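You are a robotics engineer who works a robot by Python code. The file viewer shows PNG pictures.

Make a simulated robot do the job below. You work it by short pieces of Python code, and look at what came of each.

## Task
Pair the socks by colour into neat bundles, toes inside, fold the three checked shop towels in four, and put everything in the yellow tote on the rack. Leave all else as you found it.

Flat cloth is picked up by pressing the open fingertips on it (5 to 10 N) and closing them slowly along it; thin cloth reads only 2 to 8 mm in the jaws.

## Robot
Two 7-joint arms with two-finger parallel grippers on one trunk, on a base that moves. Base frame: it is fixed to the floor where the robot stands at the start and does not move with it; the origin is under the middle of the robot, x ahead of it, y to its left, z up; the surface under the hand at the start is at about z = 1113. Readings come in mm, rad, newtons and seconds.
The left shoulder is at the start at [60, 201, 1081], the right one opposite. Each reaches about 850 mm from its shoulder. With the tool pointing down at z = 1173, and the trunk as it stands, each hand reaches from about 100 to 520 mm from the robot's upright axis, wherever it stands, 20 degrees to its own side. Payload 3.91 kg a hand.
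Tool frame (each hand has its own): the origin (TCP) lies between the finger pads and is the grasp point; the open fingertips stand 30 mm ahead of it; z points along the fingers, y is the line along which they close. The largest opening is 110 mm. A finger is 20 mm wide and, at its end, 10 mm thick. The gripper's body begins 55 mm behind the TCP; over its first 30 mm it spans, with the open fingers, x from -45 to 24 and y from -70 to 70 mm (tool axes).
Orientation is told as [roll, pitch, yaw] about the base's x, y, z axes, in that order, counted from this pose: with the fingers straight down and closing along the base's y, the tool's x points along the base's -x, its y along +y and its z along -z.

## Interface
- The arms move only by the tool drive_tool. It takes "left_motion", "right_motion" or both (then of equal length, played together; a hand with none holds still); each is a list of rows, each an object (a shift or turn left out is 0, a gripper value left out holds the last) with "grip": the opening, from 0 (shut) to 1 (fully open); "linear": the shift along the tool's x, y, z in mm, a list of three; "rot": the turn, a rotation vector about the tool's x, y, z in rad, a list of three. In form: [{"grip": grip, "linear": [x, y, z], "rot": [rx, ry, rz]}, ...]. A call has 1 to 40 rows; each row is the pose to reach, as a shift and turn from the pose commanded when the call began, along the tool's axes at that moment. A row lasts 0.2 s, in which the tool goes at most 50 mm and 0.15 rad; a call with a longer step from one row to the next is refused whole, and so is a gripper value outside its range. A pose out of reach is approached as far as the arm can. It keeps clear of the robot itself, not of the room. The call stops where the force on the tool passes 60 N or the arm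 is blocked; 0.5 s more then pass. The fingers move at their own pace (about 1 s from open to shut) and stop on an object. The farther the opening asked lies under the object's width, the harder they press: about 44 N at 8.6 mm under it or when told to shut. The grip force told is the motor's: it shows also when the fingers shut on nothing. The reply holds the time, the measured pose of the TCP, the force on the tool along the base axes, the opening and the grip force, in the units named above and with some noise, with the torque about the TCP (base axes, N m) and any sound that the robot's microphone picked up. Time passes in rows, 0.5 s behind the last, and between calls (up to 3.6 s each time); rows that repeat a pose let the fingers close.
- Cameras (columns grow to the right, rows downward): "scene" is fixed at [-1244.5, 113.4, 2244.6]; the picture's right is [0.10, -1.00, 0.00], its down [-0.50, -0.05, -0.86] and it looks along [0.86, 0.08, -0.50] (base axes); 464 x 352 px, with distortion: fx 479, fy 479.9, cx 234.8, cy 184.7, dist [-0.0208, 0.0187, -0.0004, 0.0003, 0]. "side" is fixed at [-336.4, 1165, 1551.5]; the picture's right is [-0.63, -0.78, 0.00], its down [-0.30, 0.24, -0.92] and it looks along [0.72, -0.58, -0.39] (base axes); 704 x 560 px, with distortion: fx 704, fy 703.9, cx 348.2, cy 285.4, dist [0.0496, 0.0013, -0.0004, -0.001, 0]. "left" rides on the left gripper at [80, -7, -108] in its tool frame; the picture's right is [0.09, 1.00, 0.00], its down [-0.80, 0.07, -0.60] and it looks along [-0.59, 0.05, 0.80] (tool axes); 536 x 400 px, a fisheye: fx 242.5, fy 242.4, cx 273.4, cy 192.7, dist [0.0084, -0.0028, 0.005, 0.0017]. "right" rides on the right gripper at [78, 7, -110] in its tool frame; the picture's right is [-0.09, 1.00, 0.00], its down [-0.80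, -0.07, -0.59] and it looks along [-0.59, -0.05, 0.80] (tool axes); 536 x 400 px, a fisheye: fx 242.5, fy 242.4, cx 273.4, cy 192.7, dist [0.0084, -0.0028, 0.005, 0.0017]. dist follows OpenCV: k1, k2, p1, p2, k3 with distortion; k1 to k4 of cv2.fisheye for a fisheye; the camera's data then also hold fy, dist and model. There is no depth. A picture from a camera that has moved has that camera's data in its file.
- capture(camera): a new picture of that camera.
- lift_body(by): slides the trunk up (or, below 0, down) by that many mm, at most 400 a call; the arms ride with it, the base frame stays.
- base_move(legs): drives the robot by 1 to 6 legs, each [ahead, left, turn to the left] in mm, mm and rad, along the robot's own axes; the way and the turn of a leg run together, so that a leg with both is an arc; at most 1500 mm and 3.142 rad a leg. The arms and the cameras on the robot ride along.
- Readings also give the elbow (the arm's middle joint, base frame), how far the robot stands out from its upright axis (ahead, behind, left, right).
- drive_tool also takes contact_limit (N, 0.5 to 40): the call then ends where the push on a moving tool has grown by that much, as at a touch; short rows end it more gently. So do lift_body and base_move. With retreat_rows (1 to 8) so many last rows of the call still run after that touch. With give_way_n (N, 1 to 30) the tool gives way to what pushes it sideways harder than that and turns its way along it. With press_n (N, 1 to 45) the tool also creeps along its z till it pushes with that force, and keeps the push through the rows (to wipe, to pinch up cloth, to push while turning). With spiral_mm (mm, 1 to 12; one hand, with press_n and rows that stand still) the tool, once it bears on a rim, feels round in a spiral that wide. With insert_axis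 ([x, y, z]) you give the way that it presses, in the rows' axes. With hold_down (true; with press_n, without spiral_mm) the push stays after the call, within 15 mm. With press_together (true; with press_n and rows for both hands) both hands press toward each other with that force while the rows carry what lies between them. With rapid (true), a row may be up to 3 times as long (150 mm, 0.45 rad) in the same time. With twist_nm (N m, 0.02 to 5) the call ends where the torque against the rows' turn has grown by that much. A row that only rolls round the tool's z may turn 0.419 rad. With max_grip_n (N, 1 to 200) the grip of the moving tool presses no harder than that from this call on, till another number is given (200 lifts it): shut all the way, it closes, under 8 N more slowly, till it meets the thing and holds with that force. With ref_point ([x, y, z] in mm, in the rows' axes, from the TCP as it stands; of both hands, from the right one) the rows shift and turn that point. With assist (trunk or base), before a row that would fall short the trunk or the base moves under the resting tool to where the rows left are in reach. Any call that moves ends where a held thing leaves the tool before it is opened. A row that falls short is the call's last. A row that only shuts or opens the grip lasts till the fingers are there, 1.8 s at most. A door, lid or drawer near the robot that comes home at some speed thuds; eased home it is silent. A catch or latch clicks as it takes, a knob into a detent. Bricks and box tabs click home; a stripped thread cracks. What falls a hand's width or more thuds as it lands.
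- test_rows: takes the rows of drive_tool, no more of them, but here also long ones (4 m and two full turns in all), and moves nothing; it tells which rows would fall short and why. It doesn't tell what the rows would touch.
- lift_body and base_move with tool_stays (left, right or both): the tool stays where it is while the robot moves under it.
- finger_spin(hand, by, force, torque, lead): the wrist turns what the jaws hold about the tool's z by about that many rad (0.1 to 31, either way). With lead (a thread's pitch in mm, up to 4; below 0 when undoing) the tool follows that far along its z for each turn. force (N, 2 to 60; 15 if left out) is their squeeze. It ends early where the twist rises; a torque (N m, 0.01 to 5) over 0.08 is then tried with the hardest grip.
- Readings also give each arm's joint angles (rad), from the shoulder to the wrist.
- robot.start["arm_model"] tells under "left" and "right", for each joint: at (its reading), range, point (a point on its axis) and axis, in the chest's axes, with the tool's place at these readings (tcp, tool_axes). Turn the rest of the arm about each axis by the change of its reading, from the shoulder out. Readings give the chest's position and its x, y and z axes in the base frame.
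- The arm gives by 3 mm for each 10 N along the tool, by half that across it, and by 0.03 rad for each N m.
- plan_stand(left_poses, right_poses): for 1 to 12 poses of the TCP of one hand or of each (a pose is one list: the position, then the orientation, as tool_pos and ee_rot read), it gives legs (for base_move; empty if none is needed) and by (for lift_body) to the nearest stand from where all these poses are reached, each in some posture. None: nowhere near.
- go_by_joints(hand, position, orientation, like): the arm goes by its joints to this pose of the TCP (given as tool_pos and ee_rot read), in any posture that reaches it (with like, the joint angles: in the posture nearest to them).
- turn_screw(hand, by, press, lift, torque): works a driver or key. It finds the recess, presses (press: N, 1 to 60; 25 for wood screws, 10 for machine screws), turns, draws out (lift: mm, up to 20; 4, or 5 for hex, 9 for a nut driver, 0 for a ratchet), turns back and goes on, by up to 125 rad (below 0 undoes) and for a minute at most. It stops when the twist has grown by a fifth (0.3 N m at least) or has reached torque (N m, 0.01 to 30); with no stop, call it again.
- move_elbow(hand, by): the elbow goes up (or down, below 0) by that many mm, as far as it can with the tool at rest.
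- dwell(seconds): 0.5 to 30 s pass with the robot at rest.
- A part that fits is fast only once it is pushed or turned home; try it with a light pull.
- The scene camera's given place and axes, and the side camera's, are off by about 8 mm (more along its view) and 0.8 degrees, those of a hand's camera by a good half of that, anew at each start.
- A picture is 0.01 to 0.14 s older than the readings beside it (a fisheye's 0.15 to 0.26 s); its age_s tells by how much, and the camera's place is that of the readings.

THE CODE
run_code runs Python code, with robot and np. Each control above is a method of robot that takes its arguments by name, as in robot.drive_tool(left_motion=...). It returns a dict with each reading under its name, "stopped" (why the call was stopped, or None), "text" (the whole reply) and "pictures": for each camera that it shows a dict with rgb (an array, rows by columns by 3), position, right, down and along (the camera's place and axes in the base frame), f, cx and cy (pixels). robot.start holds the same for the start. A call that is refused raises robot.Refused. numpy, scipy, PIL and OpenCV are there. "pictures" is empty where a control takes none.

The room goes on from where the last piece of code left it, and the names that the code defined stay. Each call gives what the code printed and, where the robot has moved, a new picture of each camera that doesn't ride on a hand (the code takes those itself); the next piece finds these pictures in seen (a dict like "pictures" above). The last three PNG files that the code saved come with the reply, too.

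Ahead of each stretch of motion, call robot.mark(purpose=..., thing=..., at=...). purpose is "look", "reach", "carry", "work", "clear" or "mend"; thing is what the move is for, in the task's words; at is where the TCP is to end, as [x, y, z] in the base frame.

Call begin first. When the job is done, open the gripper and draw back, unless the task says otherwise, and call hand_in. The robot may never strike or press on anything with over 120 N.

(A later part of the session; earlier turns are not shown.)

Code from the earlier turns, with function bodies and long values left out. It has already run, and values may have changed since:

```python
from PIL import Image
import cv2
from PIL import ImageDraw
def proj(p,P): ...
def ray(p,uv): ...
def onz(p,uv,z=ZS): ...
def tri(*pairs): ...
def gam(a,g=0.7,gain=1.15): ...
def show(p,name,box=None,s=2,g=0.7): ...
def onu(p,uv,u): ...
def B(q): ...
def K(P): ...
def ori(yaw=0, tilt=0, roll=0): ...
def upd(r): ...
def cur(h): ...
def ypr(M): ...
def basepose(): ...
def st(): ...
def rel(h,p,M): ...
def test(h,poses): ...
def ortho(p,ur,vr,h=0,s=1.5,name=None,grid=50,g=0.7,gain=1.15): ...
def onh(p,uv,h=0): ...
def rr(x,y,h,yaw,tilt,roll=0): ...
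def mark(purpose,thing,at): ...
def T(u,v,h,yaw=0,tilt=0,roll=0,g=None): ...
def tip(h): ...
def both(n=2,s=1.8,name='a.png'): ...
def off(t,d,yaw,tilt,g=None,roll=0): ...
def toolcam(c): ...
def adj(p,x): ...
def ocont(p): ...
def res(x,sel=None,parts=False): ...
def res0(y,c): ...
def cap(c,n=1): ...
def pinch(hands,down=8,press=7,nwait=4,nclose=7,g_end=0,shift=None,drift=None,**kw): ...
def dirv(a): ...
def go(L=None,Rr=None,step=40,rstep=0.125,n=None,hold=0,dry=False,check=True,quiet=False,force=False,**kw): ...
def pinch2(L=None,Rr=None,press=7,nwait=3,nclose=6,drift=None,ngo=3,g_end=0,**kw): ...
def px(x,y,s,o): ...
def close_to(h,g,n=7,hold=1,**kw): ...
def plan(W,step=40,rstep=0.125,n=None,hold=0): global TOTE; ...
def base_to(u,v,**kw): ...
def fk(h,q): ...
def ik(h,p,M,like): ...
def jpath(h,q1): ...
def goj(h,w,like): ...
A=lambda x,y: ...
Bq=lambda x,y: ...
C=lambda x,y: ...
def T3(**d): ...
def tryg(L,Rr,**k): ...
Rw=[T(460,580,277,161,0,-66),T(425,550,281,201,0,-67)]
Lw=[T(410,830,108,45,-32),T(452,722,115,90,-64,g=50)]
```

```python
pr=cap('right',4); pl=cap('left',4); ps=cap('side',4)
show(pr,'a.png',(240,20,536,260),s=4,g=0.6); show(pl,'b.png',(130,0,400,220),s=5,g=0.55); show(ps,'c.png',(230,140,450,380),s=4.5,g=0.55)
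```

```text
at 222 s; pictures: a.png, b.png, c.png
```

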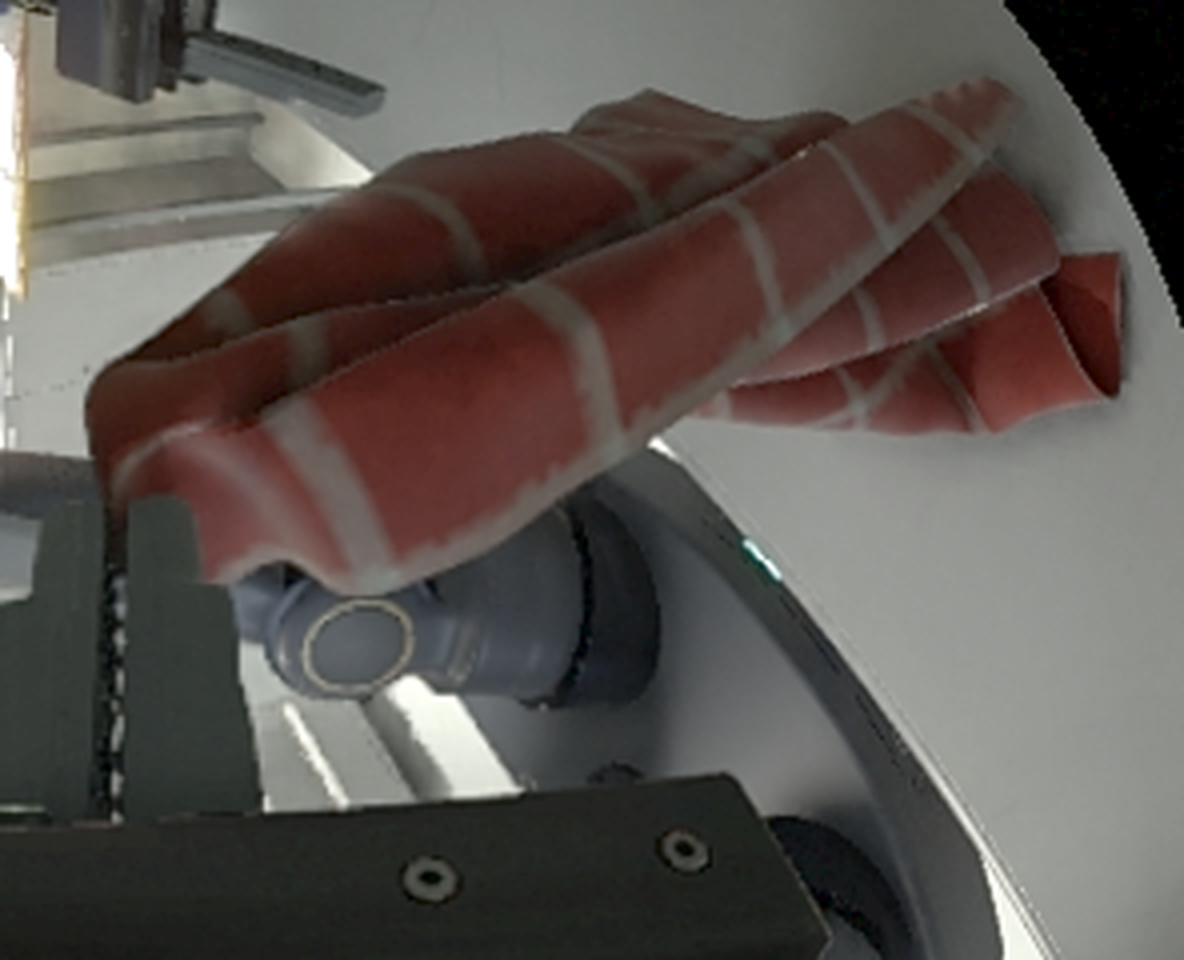

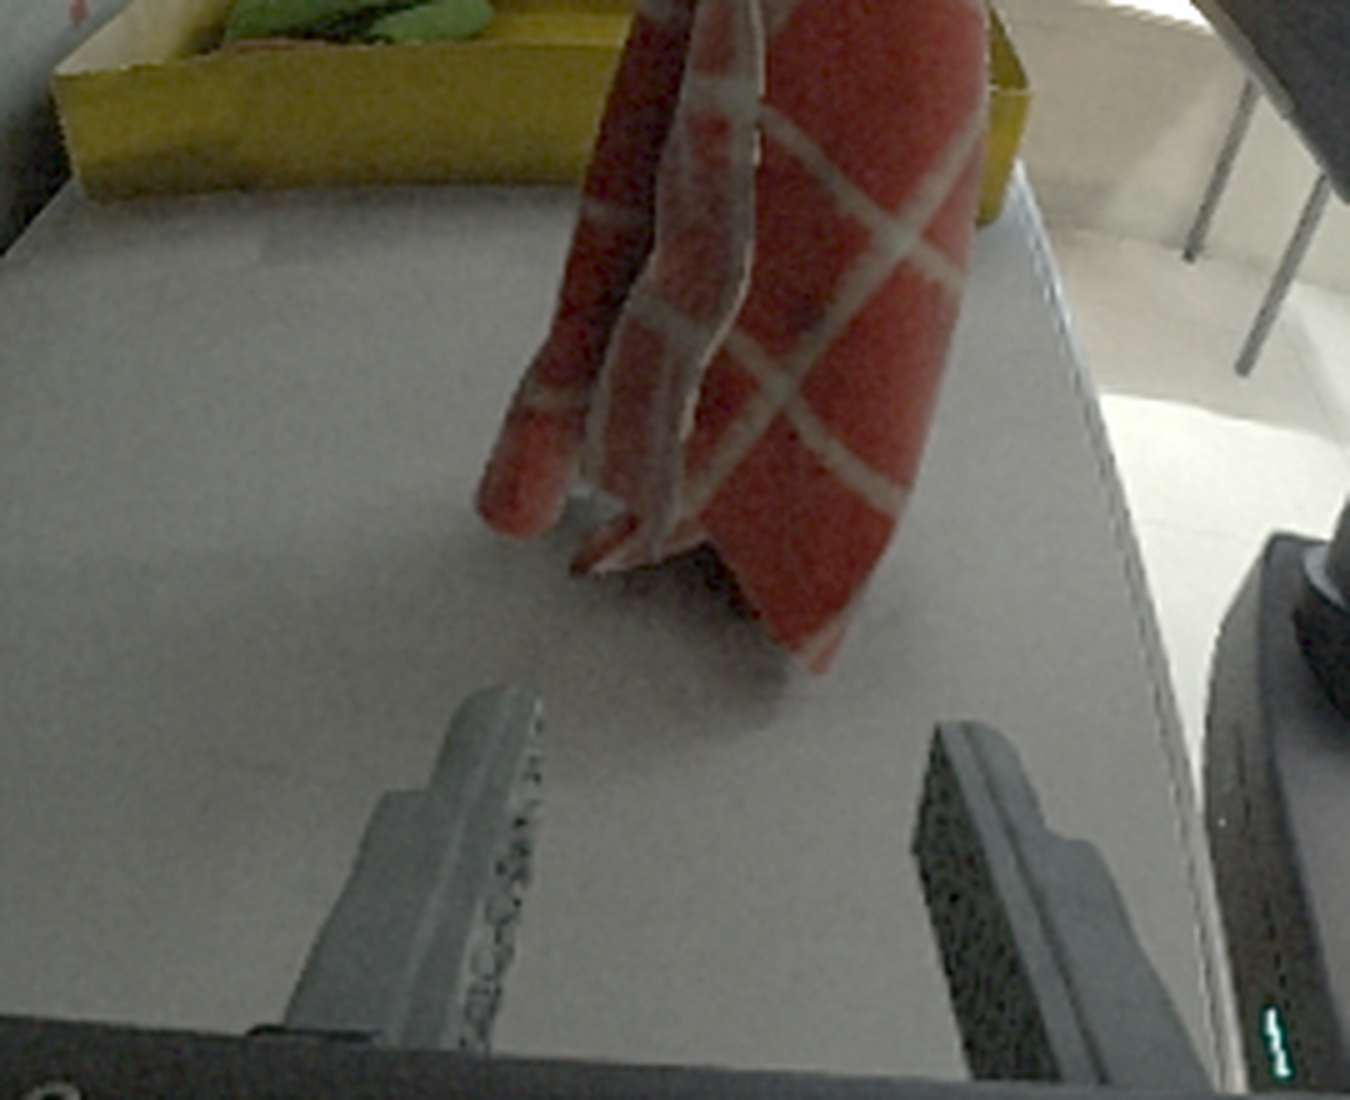

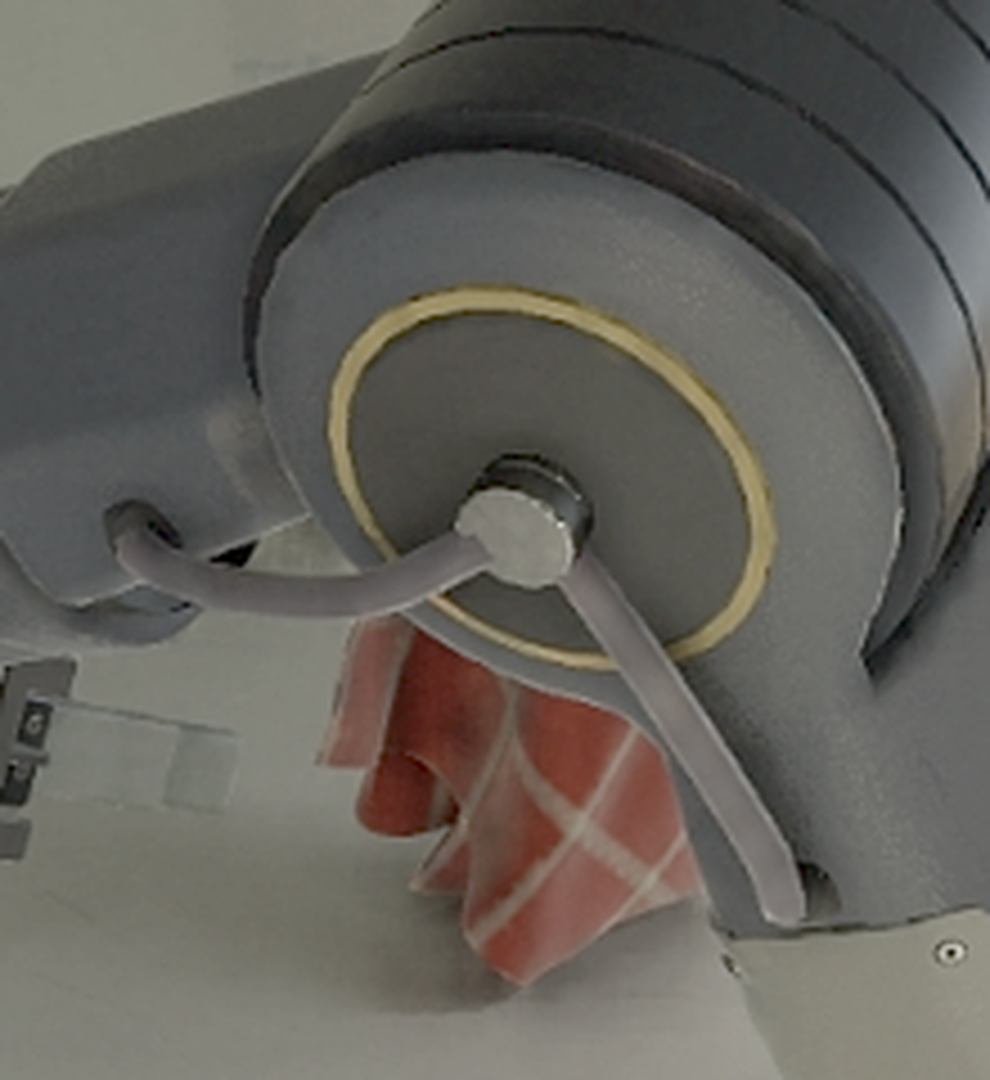

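```python
pr=cap('right',3); pl=cap('left',3); ps=cap('side',3)
show(pr,'a.png',(340,20,536,140),s=6,g=0.6); show(pl,'b.png',(200,0,350,160),s=6,g=0.55); show(ps,'c.png',(290,260,400,370),s=8,g=0.55)
```

```text
at 222 s; pictures: a.png, b.png, c.png
```

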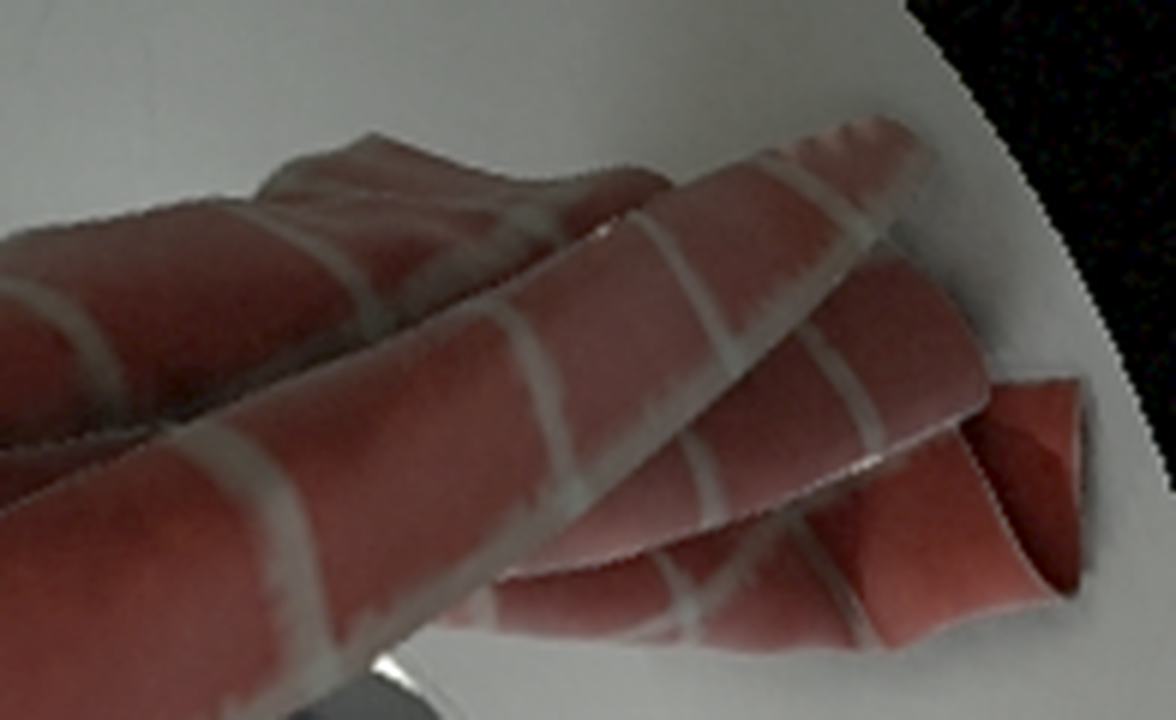

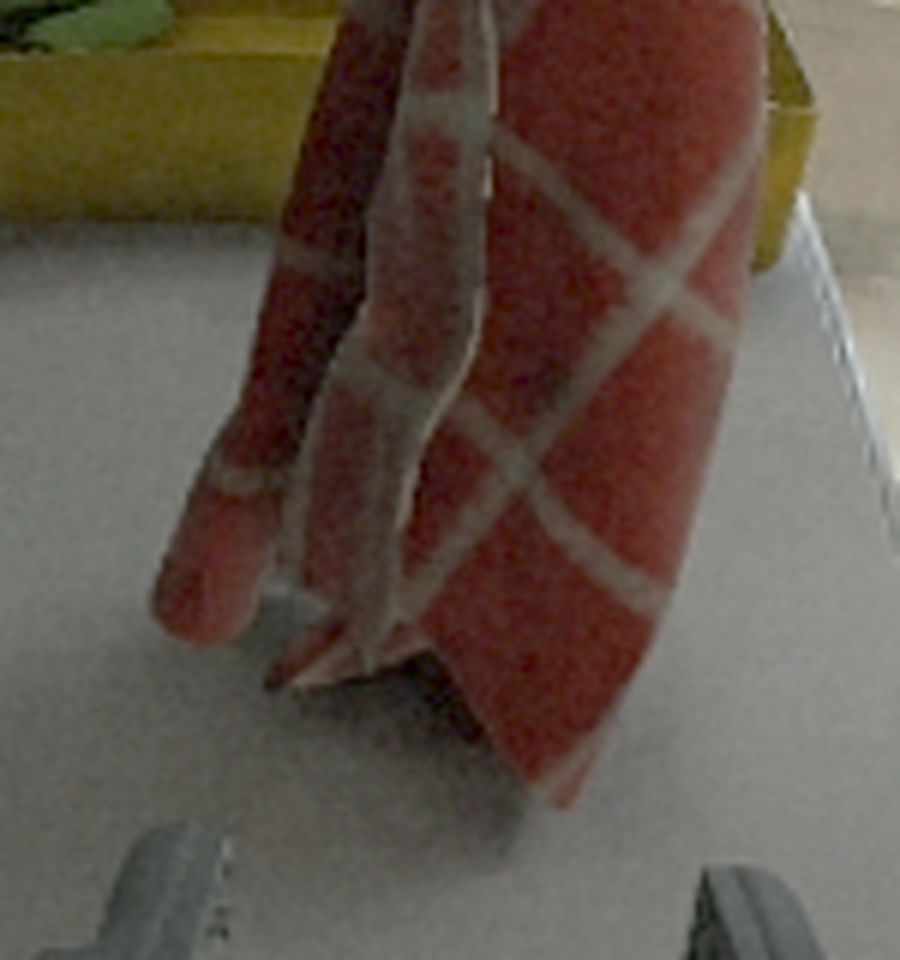

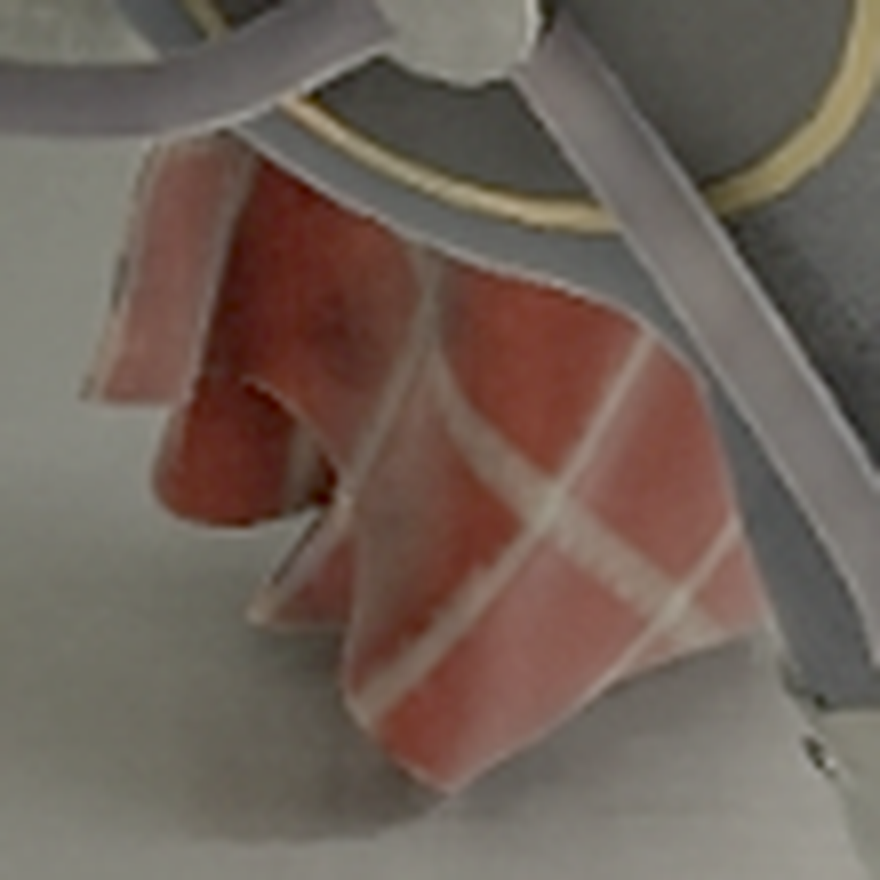

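```python
A=lambda x,y:(pr,px(x,y,6,(340,20))); Bq=lambda x,y:(pl,px(x,y,6,(200,0))); C=lambda x,y:(ps,px(x,y,8,(290,260)))
o=T3(B=[A(372,133),Bq(368,672),C(80,400)],n1=[A(262,190),Bq(425,420),C(150,150)],b1=[Bq(290,582),C(192,405)],flute=[Bq(565,808),C(448,792)])
for hh in (70,): print(onh(pl,[px(368,672,6,(200,0))],hh))
```

```text
B [467. 642.  78.] [1.  1.  1.7]
n1 [460. 631. 119.] [1.5 1.6 0.7]
b1 [485. 595.  55.] [0.6 0.6]
flute [423. 605.   8.] [2.3 2.3]
[[467.0851485  635.68894656  70.        ]]
at 222 s; pictures: none, as the robot has not moved
```

```python
M=ori(105,-64); d=M[:,2]; up=M[:,0]
g=o['B']+28*d+10*up+np.array([-1.5,0,0]); print(g)
p0=g-62*d
go([T(*p0,105,-64,g=32),T(*g,105,-64,g=30)],step=20)
pl=cap('left',2); show(pl,'b.png',(170,20,390,220),s=5,g=0.55)
pr=cap('right',2); show(pr,'a.png',(300,0,536,160),s=5,g=0.6)
```

```text
[472.76877441 613.69723226  74.4941775 ]
left tcp [466.3 640.5  88. ] ytr [105.1 -64.1   0.3] gap 30.7 gf 0.1 F [ 0.1 -0.2 -0.4] elbow [151. 876. 333.] q [0.12 0.23 0.11 1.9  0.92 0.96 1.24]
right tcp [434.  523.7 293.6] ytr [-159.     0.2  -66.8] gap 1.8 gf 36.5 F [-0.7 -0.5  1.1] elbow [308. 178. 198.] q [ 0.42  0.86  1.66  1.13 -0.17  1.53 -2.45]
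base [ 1.33970e+01  5.52783e+02 -2.00000e-03] t 224.3 trunk [-583.0, 7.0] stopped None
at 224 s; pictures: scene, side, b.png, a.png
```

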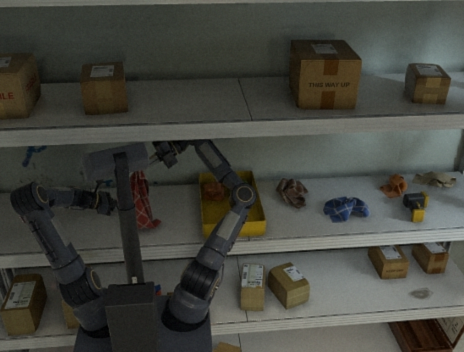

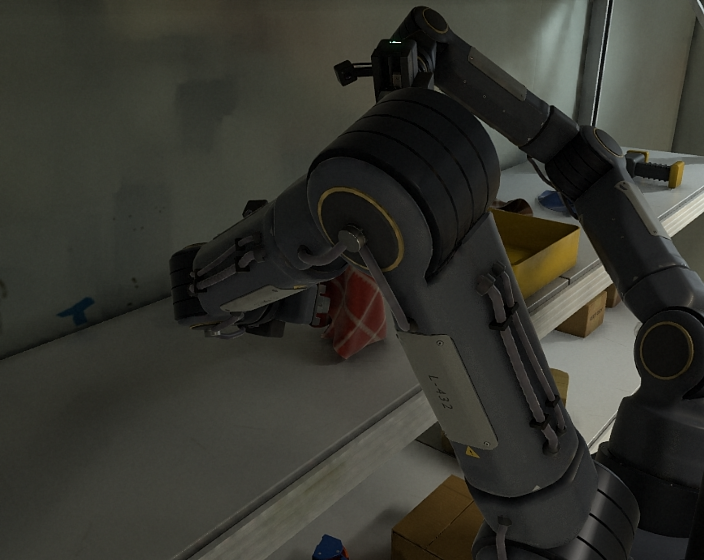

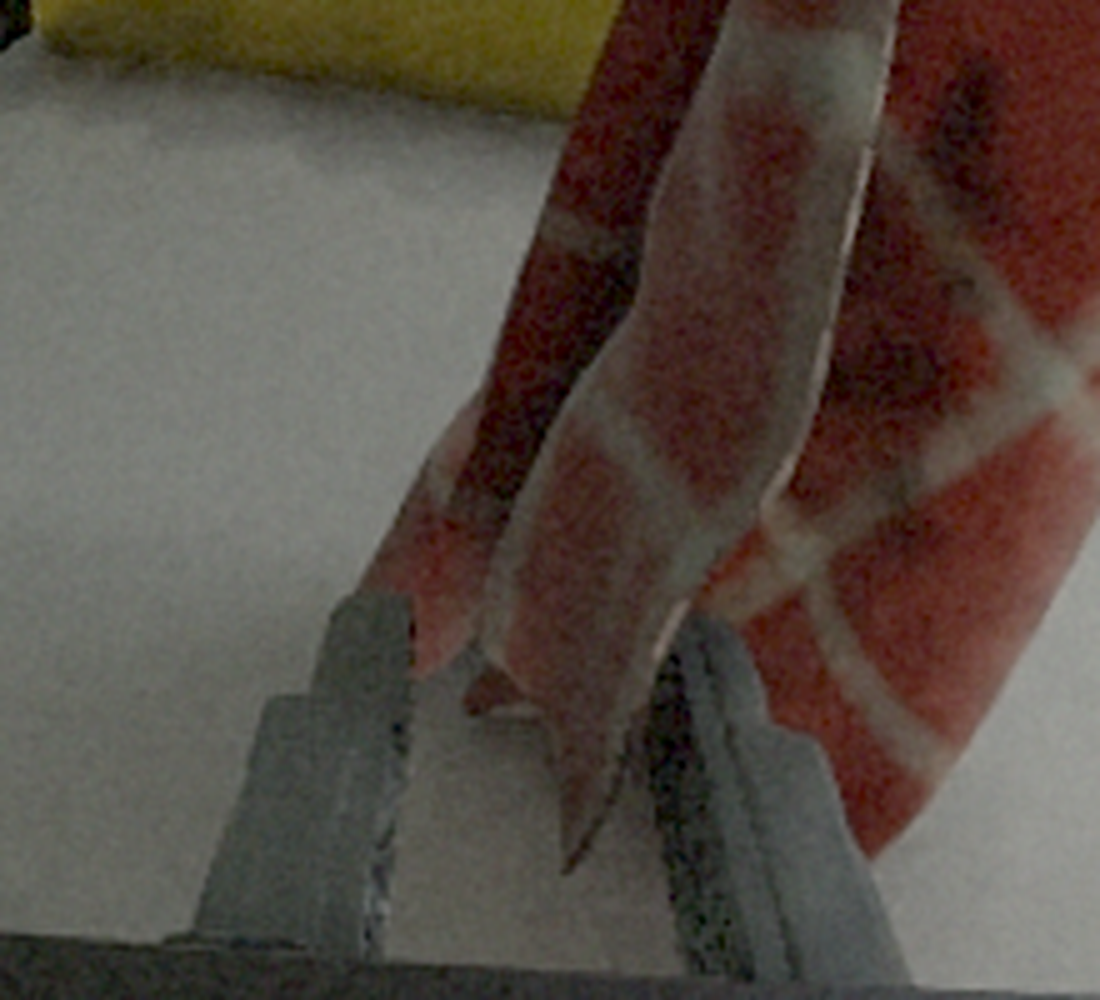

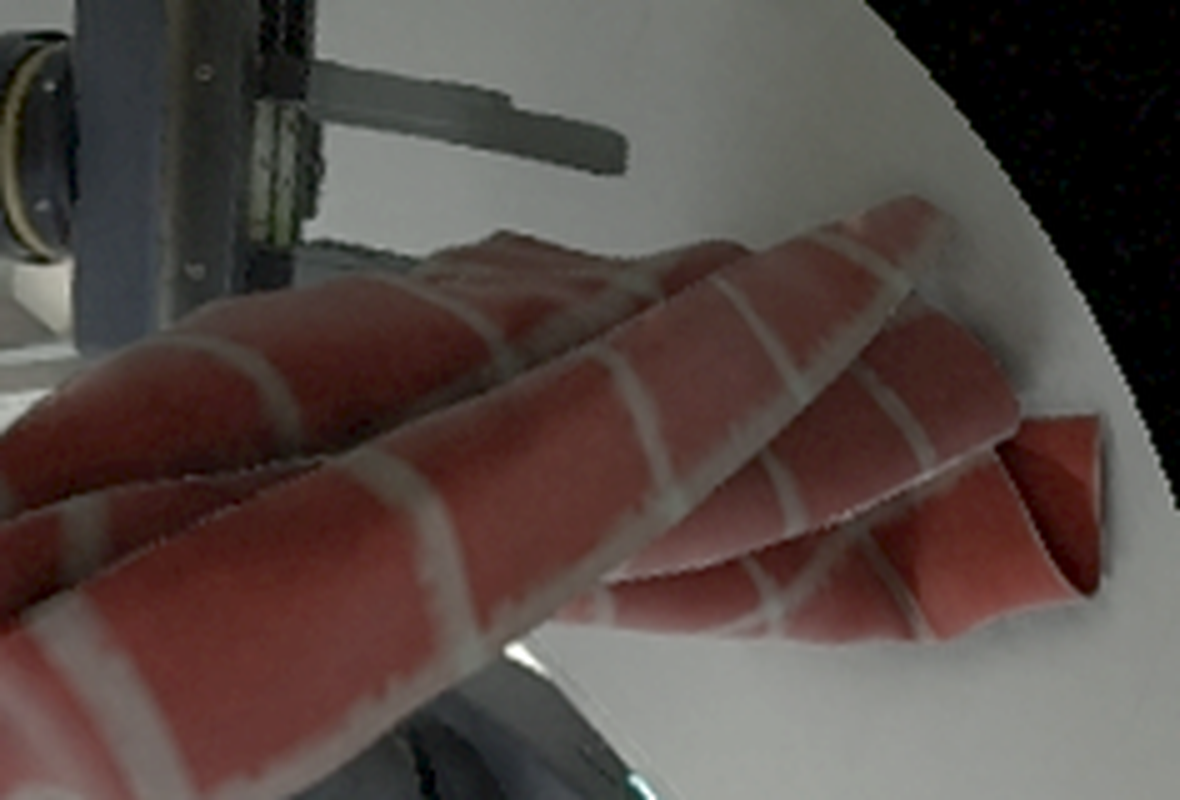

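```python
close_to('left',0,n=3,hold=2); st()
pl=cap('left',2); show(pl,'b.png',(170,20,390,220),s=4,g=0.55)
Rw=[T(385,510,235,193,0,-42),T(330,470,175,184,0,-14),T(272,458,146,180,0,0)]
Lw=[T(430,640,110,100,-45),T(345,668,130,93,-18),T(272,680,132,90,0)]
go(Lw,Rw,dry=True)
```

```text
left tcp [465.9 639.7  88.1] ytr [104.4 -64.2  -0.4] gap 1.8 gf 43.9 F [ 0.2 -0.5 -0.2] elbow [151. 876. 333.] q [0.13 0.23 0.12 1.9  0.92 0.96 1.23]
right tcp [434.  523.8 293.6] ytr [-159.     0.2  -66.8] gap 1.8 gf 36.9 F [-0.9 -0.6  1.1] elbow [308. 178. 198.] q [ 0.42  0.86  1.66  1.13 -0.17  1.53 -2.45]
base [ 1.33970e+01  5.52783e+02 -2.00000e-03] t 226.3 trunk [-583.0, 7.0] stopped None
WARN [('wrist high', 'right', array([480., 346., 387.])), ('wrist high', 'right', array([459., 347., 397.])), ('wrist high', 'right', array([438., 351., 405.]))] 10
13 rows: every row is in reach
at 226 s; pictures: scene, side, b.png
```

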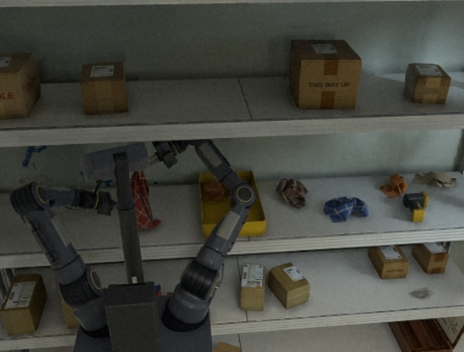

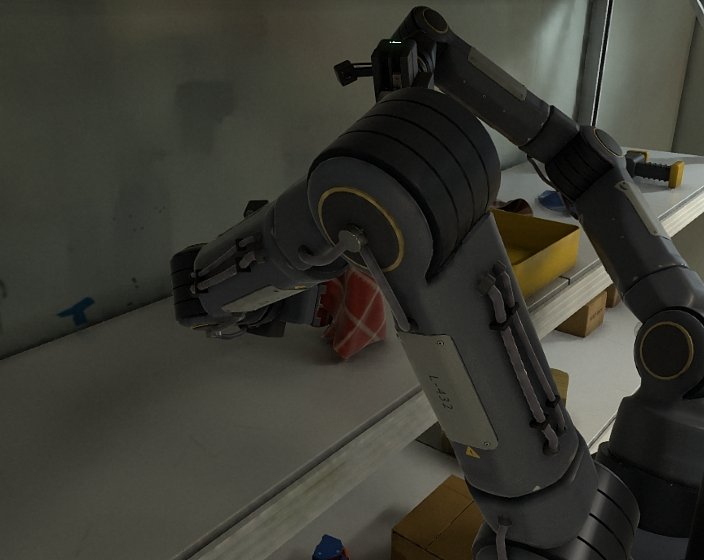

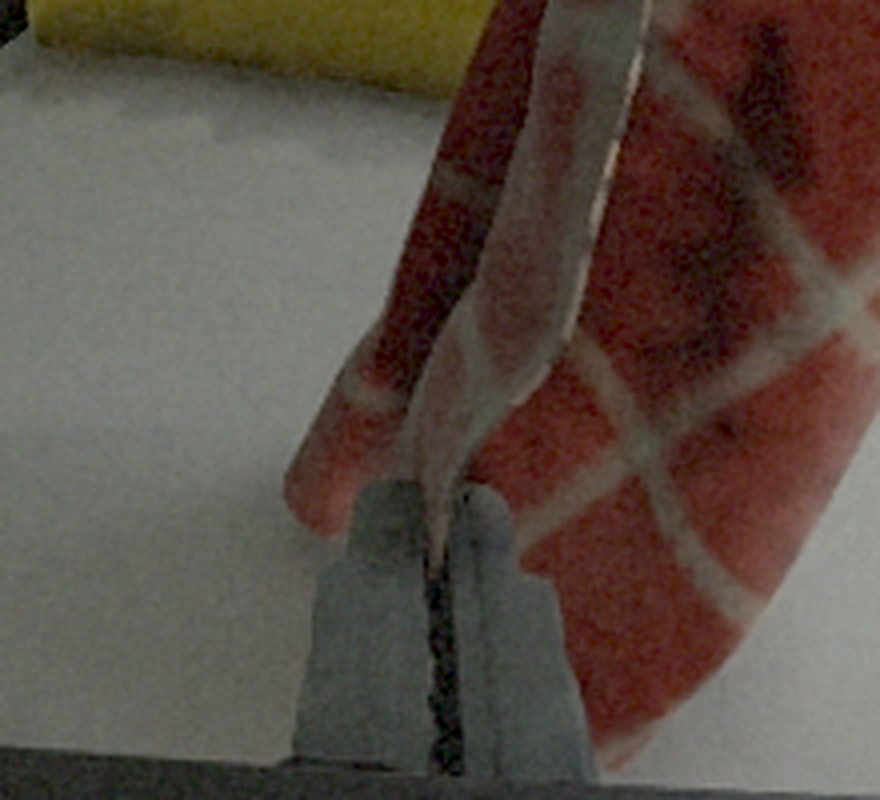

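```python
Rw=[T(388,510,197,193,0,-42),T(330,470,148,184,0,-14),T(268,458,142,180,0,0)]
Lw=[T(432,645,112,100,-45),T(340,672,128,93,-18),T(268,678,130,90,0)]
mark('work','red towel, spread it',(268,458,172))
go(Lw,Rw,step=30,rstep=0.1)
P31=both(2)
```

```text
left tcp [267.3 678.7 160.7] ytr [90.2 -0.   0.2] gap 1.8 gf 44.4 F [ 0.3 -0.3 -0.1] elbow [ 32. 881. 337.] q [-0.28 -0.14  0.44  1.83 -0.21  1.67  2.28]
right tcp [267.3 458.2 171. ] ytr [-1.799e+02  1.000e-01  0.000e+00] gap 1.8 gf 36.7 F [-1.  -0.6  2.2] elbow [120. 189. 319.] q [ 0.85  0.21  1.89  1.76 -0.36  1.76 -2.07]
base [ 1.33970e+01  5.52783e+02 -2.00000e-03] t 230.4 trunk [-583.0, 7.0] stopped None
at 230 s; pictures: scene, side, a.png
```

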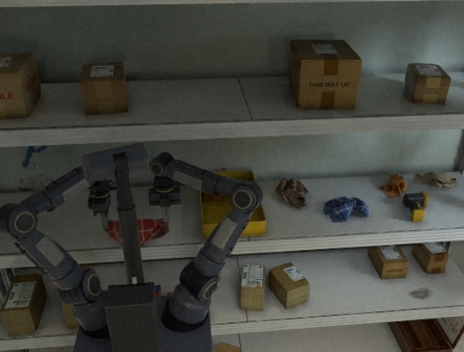

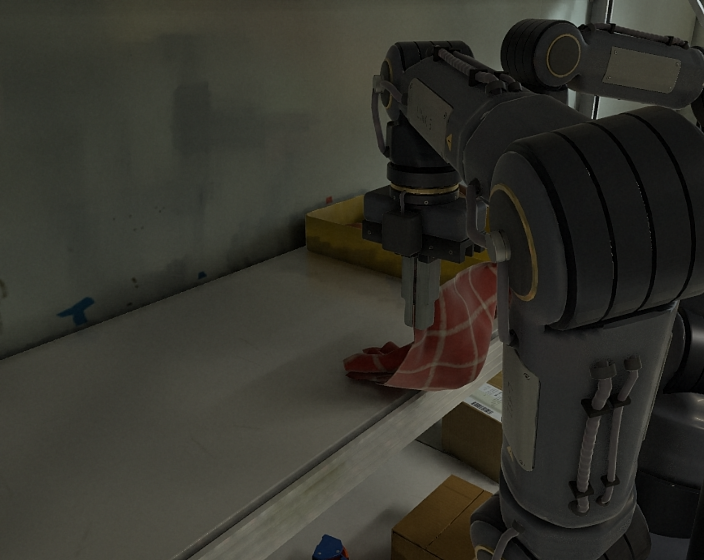

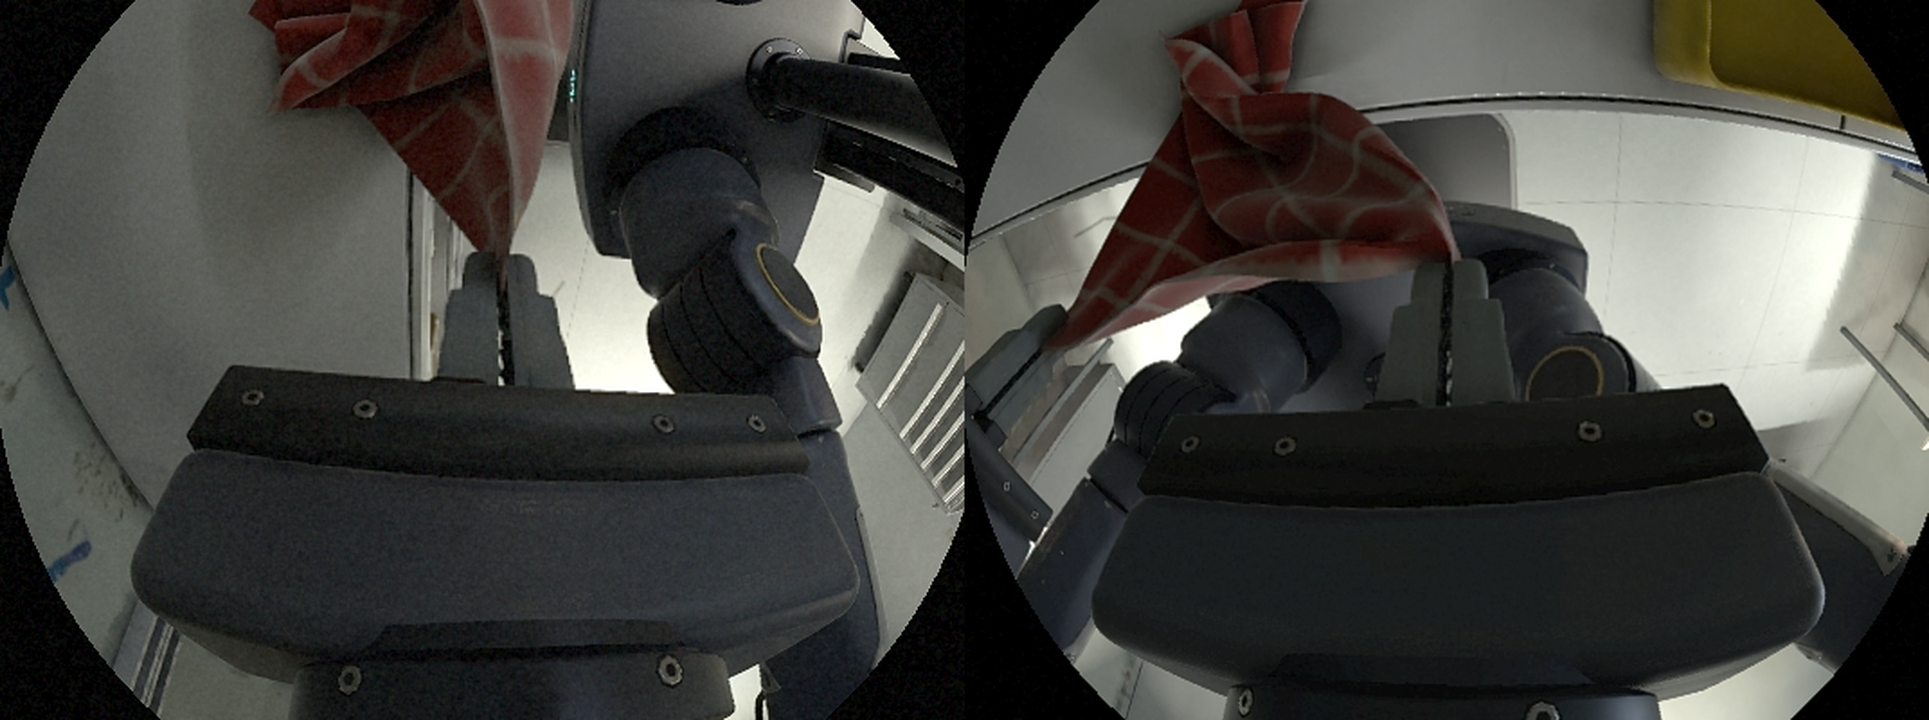

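```python
Rw=[T(242,456,190,180,-14,0),T(226,455,282,180,-28,0)]
Lw=[T(242,680,180,90,0,-14),T(226,681,272,90,0,-28)]
go(Lw,Rw,step=30)
P32=both(2)
```

```text
NOT RUN: right hand would fall short: row 7, 8 (row 7: joint 3, 6 at its end (1 is at the shoulder); short by 9.0 mm and 0.017 rad; another posture of the arm reaches the last pose; with assist the robot looks for a place from which the rows are in reach)
Traceback (most recent call last):
  File "code85", line 4, in <module>
    go(Lw,Rw,step=30)
    ~~^^^^^^^^^^^^^^^
  File "code20", line 57, in go
    if 'every row is in reach' not in t or 'short' in t: print('NOT RUN:',t); raise RuntimeError('reach')
                                                                              ^^^^^^^^^^^^^^^^^^^^^^^^^^^
RuntimeError: reach
at 230 s; pictures: scene, side
```

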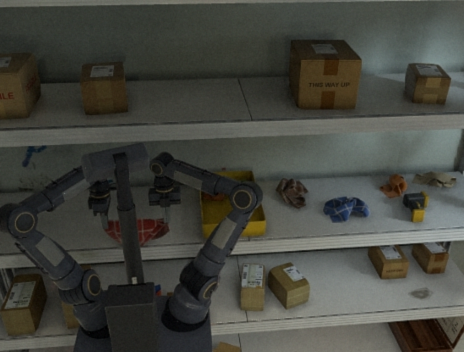

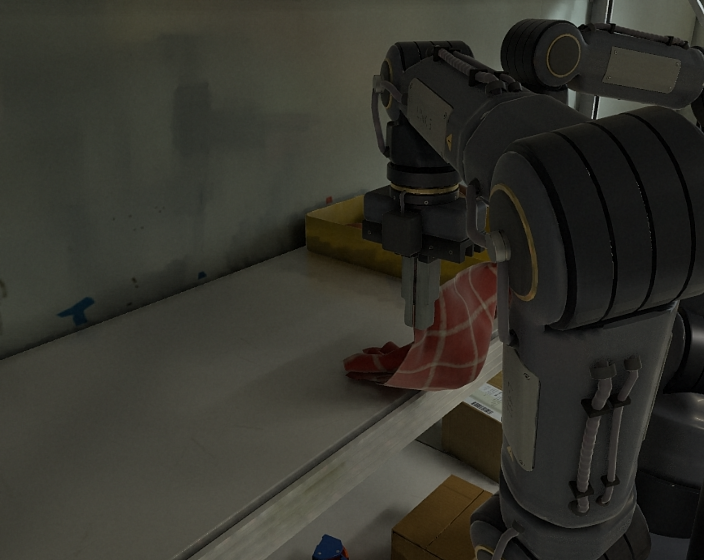

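```python
for (rt,rr_,lt,lr,h,u) in [(-10,-30,-25,-10,282,230),(-15,-25,-20,-15,275,228),(-5,-40,-35,-5,290,232),(0,-45,-45,0,300,228)]:
    Rw=[T(244,456,190,180,rt/2,rr_/2),T(u,455,h,180,rt,rr_)]
    Lw=[T(244,680,180,90,lt/2,lr/2),T(u,679,h-10,90,lt,lr)]
    print(rt,rr_,lt,lr,h,u,tryg(Lw,Rw))
```

```text
WARN [('wrist high', 'right', array([247., 430., 391.]))] 1
-10 -30 -25 -10 282 230 OK
WARN [('wrist high', 'right', array([243., 434., 392.]))] 1
-15 -25 -20 -15 275 228 OK
WARN [('wrist high', 'left', array([243., 729., 390.])), ('wrist high', 'right', array([254., 428., 386.])), ('wrist high', 'right', array([243., 401., 398.]))] 3
-5 -40 -35 -5 290 232 OK
WARN [('wrist high', 'left', array([247., 759., 393.])), ('wrist high', 'left', array([241., 783., 403.])), ('wrist high', 'left', array([236., 805., 418.]))] 7
0 -45 -45 0 300 228 OK
at 230 s; pictures: scene, side
```

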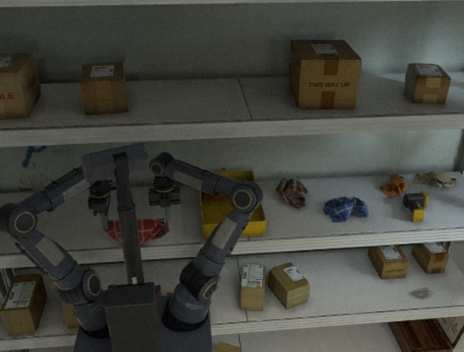

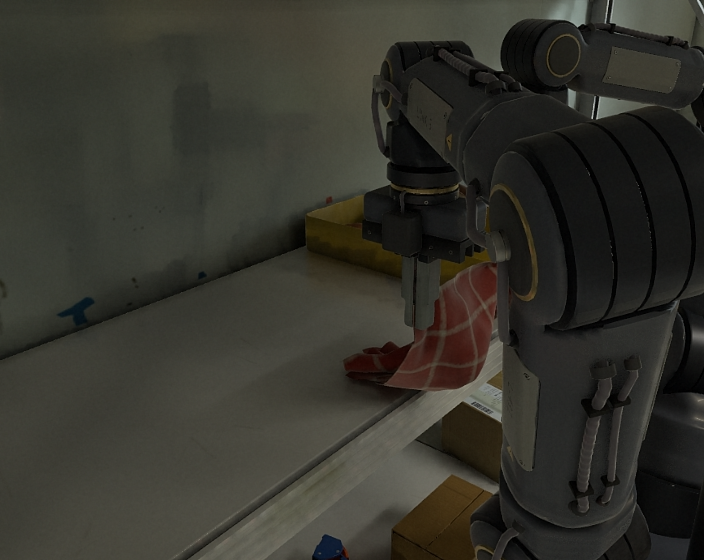

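```python
Rw=[T(242,456,185,180,-6,-15),T(226,455,276,180,-11,-30)]
Lw=[T(242,680,176,90,-12,-5),T(226,679,266,90,-25,-10)]
go(Lw,Rw,step=30,force=True)
P32=both(2)
```

```text
WARN [('wrist high', 'right', array([244., 430., 390.]))] 1
left tcp [219.8 689.4 293.8] ytr [ 89.8 -25.1 -10.1] gap 1.8 gf 44.0 F [ 0.8 -6.2 -1. ] elbow [-49. 895. 307.] q [-0.28 -0.39  0.32  1.55  0.1   1.77  2.2 ]
right tcp [220.  440.9 302.7] ytr [180.  -11.2 -30.6] gap 1.8 gf 36.5 F [-1.3  4.9  2.4] elbow [168. 120. 253.] q [ 0.98  0.52  2.56  1.56 -0.47  1.81 -1.77]
base [ 1.33970e+01  5.52783e+02 -2.00000e-03] t 232.5 trunk [-583.0, 7.0] stopped None
at 233 s; pictures: scene, side, a.png
```

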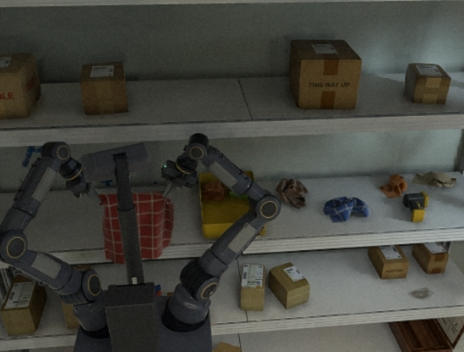

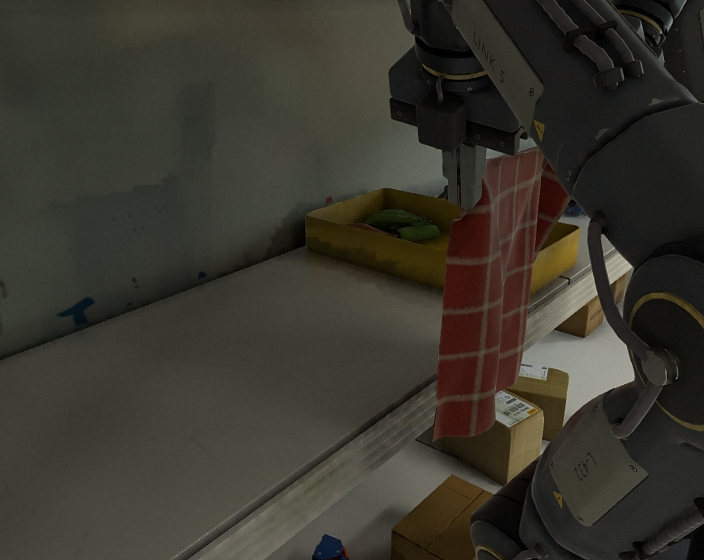

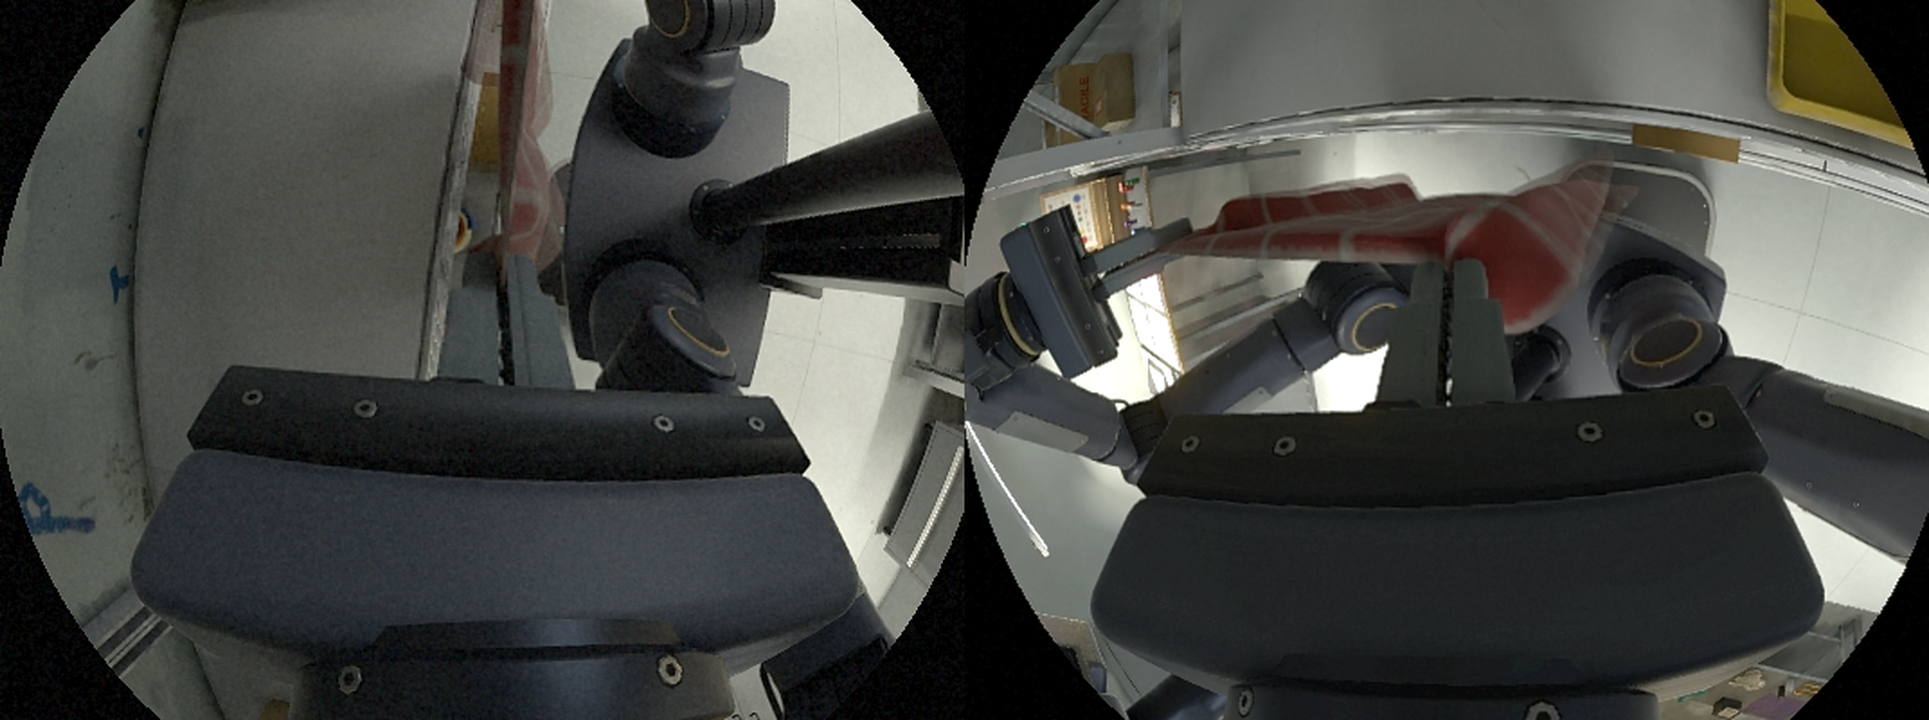

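```python
sc_p=cap('scene',4); ps=cap('side',3)
def vview(p,u,vr,hr,s=2.5,name=None,g=0.65):
    hs=np.arange(hr[1],hr[0],-1/s); ys=np.arange(vr[1],vr[0],-1/s); H,Y=np.meshgrid(hs,ys,indexing='ij')
    uv=proj(p,B(np.stack([np.full_like(H,u),Y,H],-1))).astype(np.float32)
    im=Image.fromarray(gam(cv2.remap(p['rgb'],uv[...,0],uv[...,1],cv2.INTER_CUBIC),g)); d=ImageDraw.Draw(im,'RGBA')
    for x in range(int(np.ceil(hr[0]/50))*50,int(hr[1])+1,50): v=(hr[1]-x)*s; d.line([0,v,im.width,v],fill=(255,255,255,45)); d.text((2,v-11),str(x),fill='yellow')
    for y in range(int(np.ceil(vr[0]/50))*50,int(vr[1])+1,50): v=(vr[1]-y)*s; d.line([v,0,v,im.height],fill=(255,255,255,45)); d.text((v+2,2),str(y),fill='cyan')
    if name: im.save(name)
    return im
Image.fromarray(np.hstack([vview(sc_p,226,(350,750),(-80,340),2.2),vview(ps,226,(350,750),(-80,340),2.2)])).save('a.png')
Rw=[T(232,470,175,180,-6,-14),T(262,472,112,180,-2,-4),T(340,472,90,180,0,0),T(460,472,100,180,0,0),T(550,472,115,180,0,0)]
Lw=[T(232,690,165,90,-12,-5),T(262,691,102,90,-3,-2),T(340,691,80,90,0,0),T(460,691,90,90,0,0),T(550,691,105,90,0,0)]
print(tryg(Lw,Rw))
```

```text
OK
at 237 s; pictures: scene, side, a.png
```

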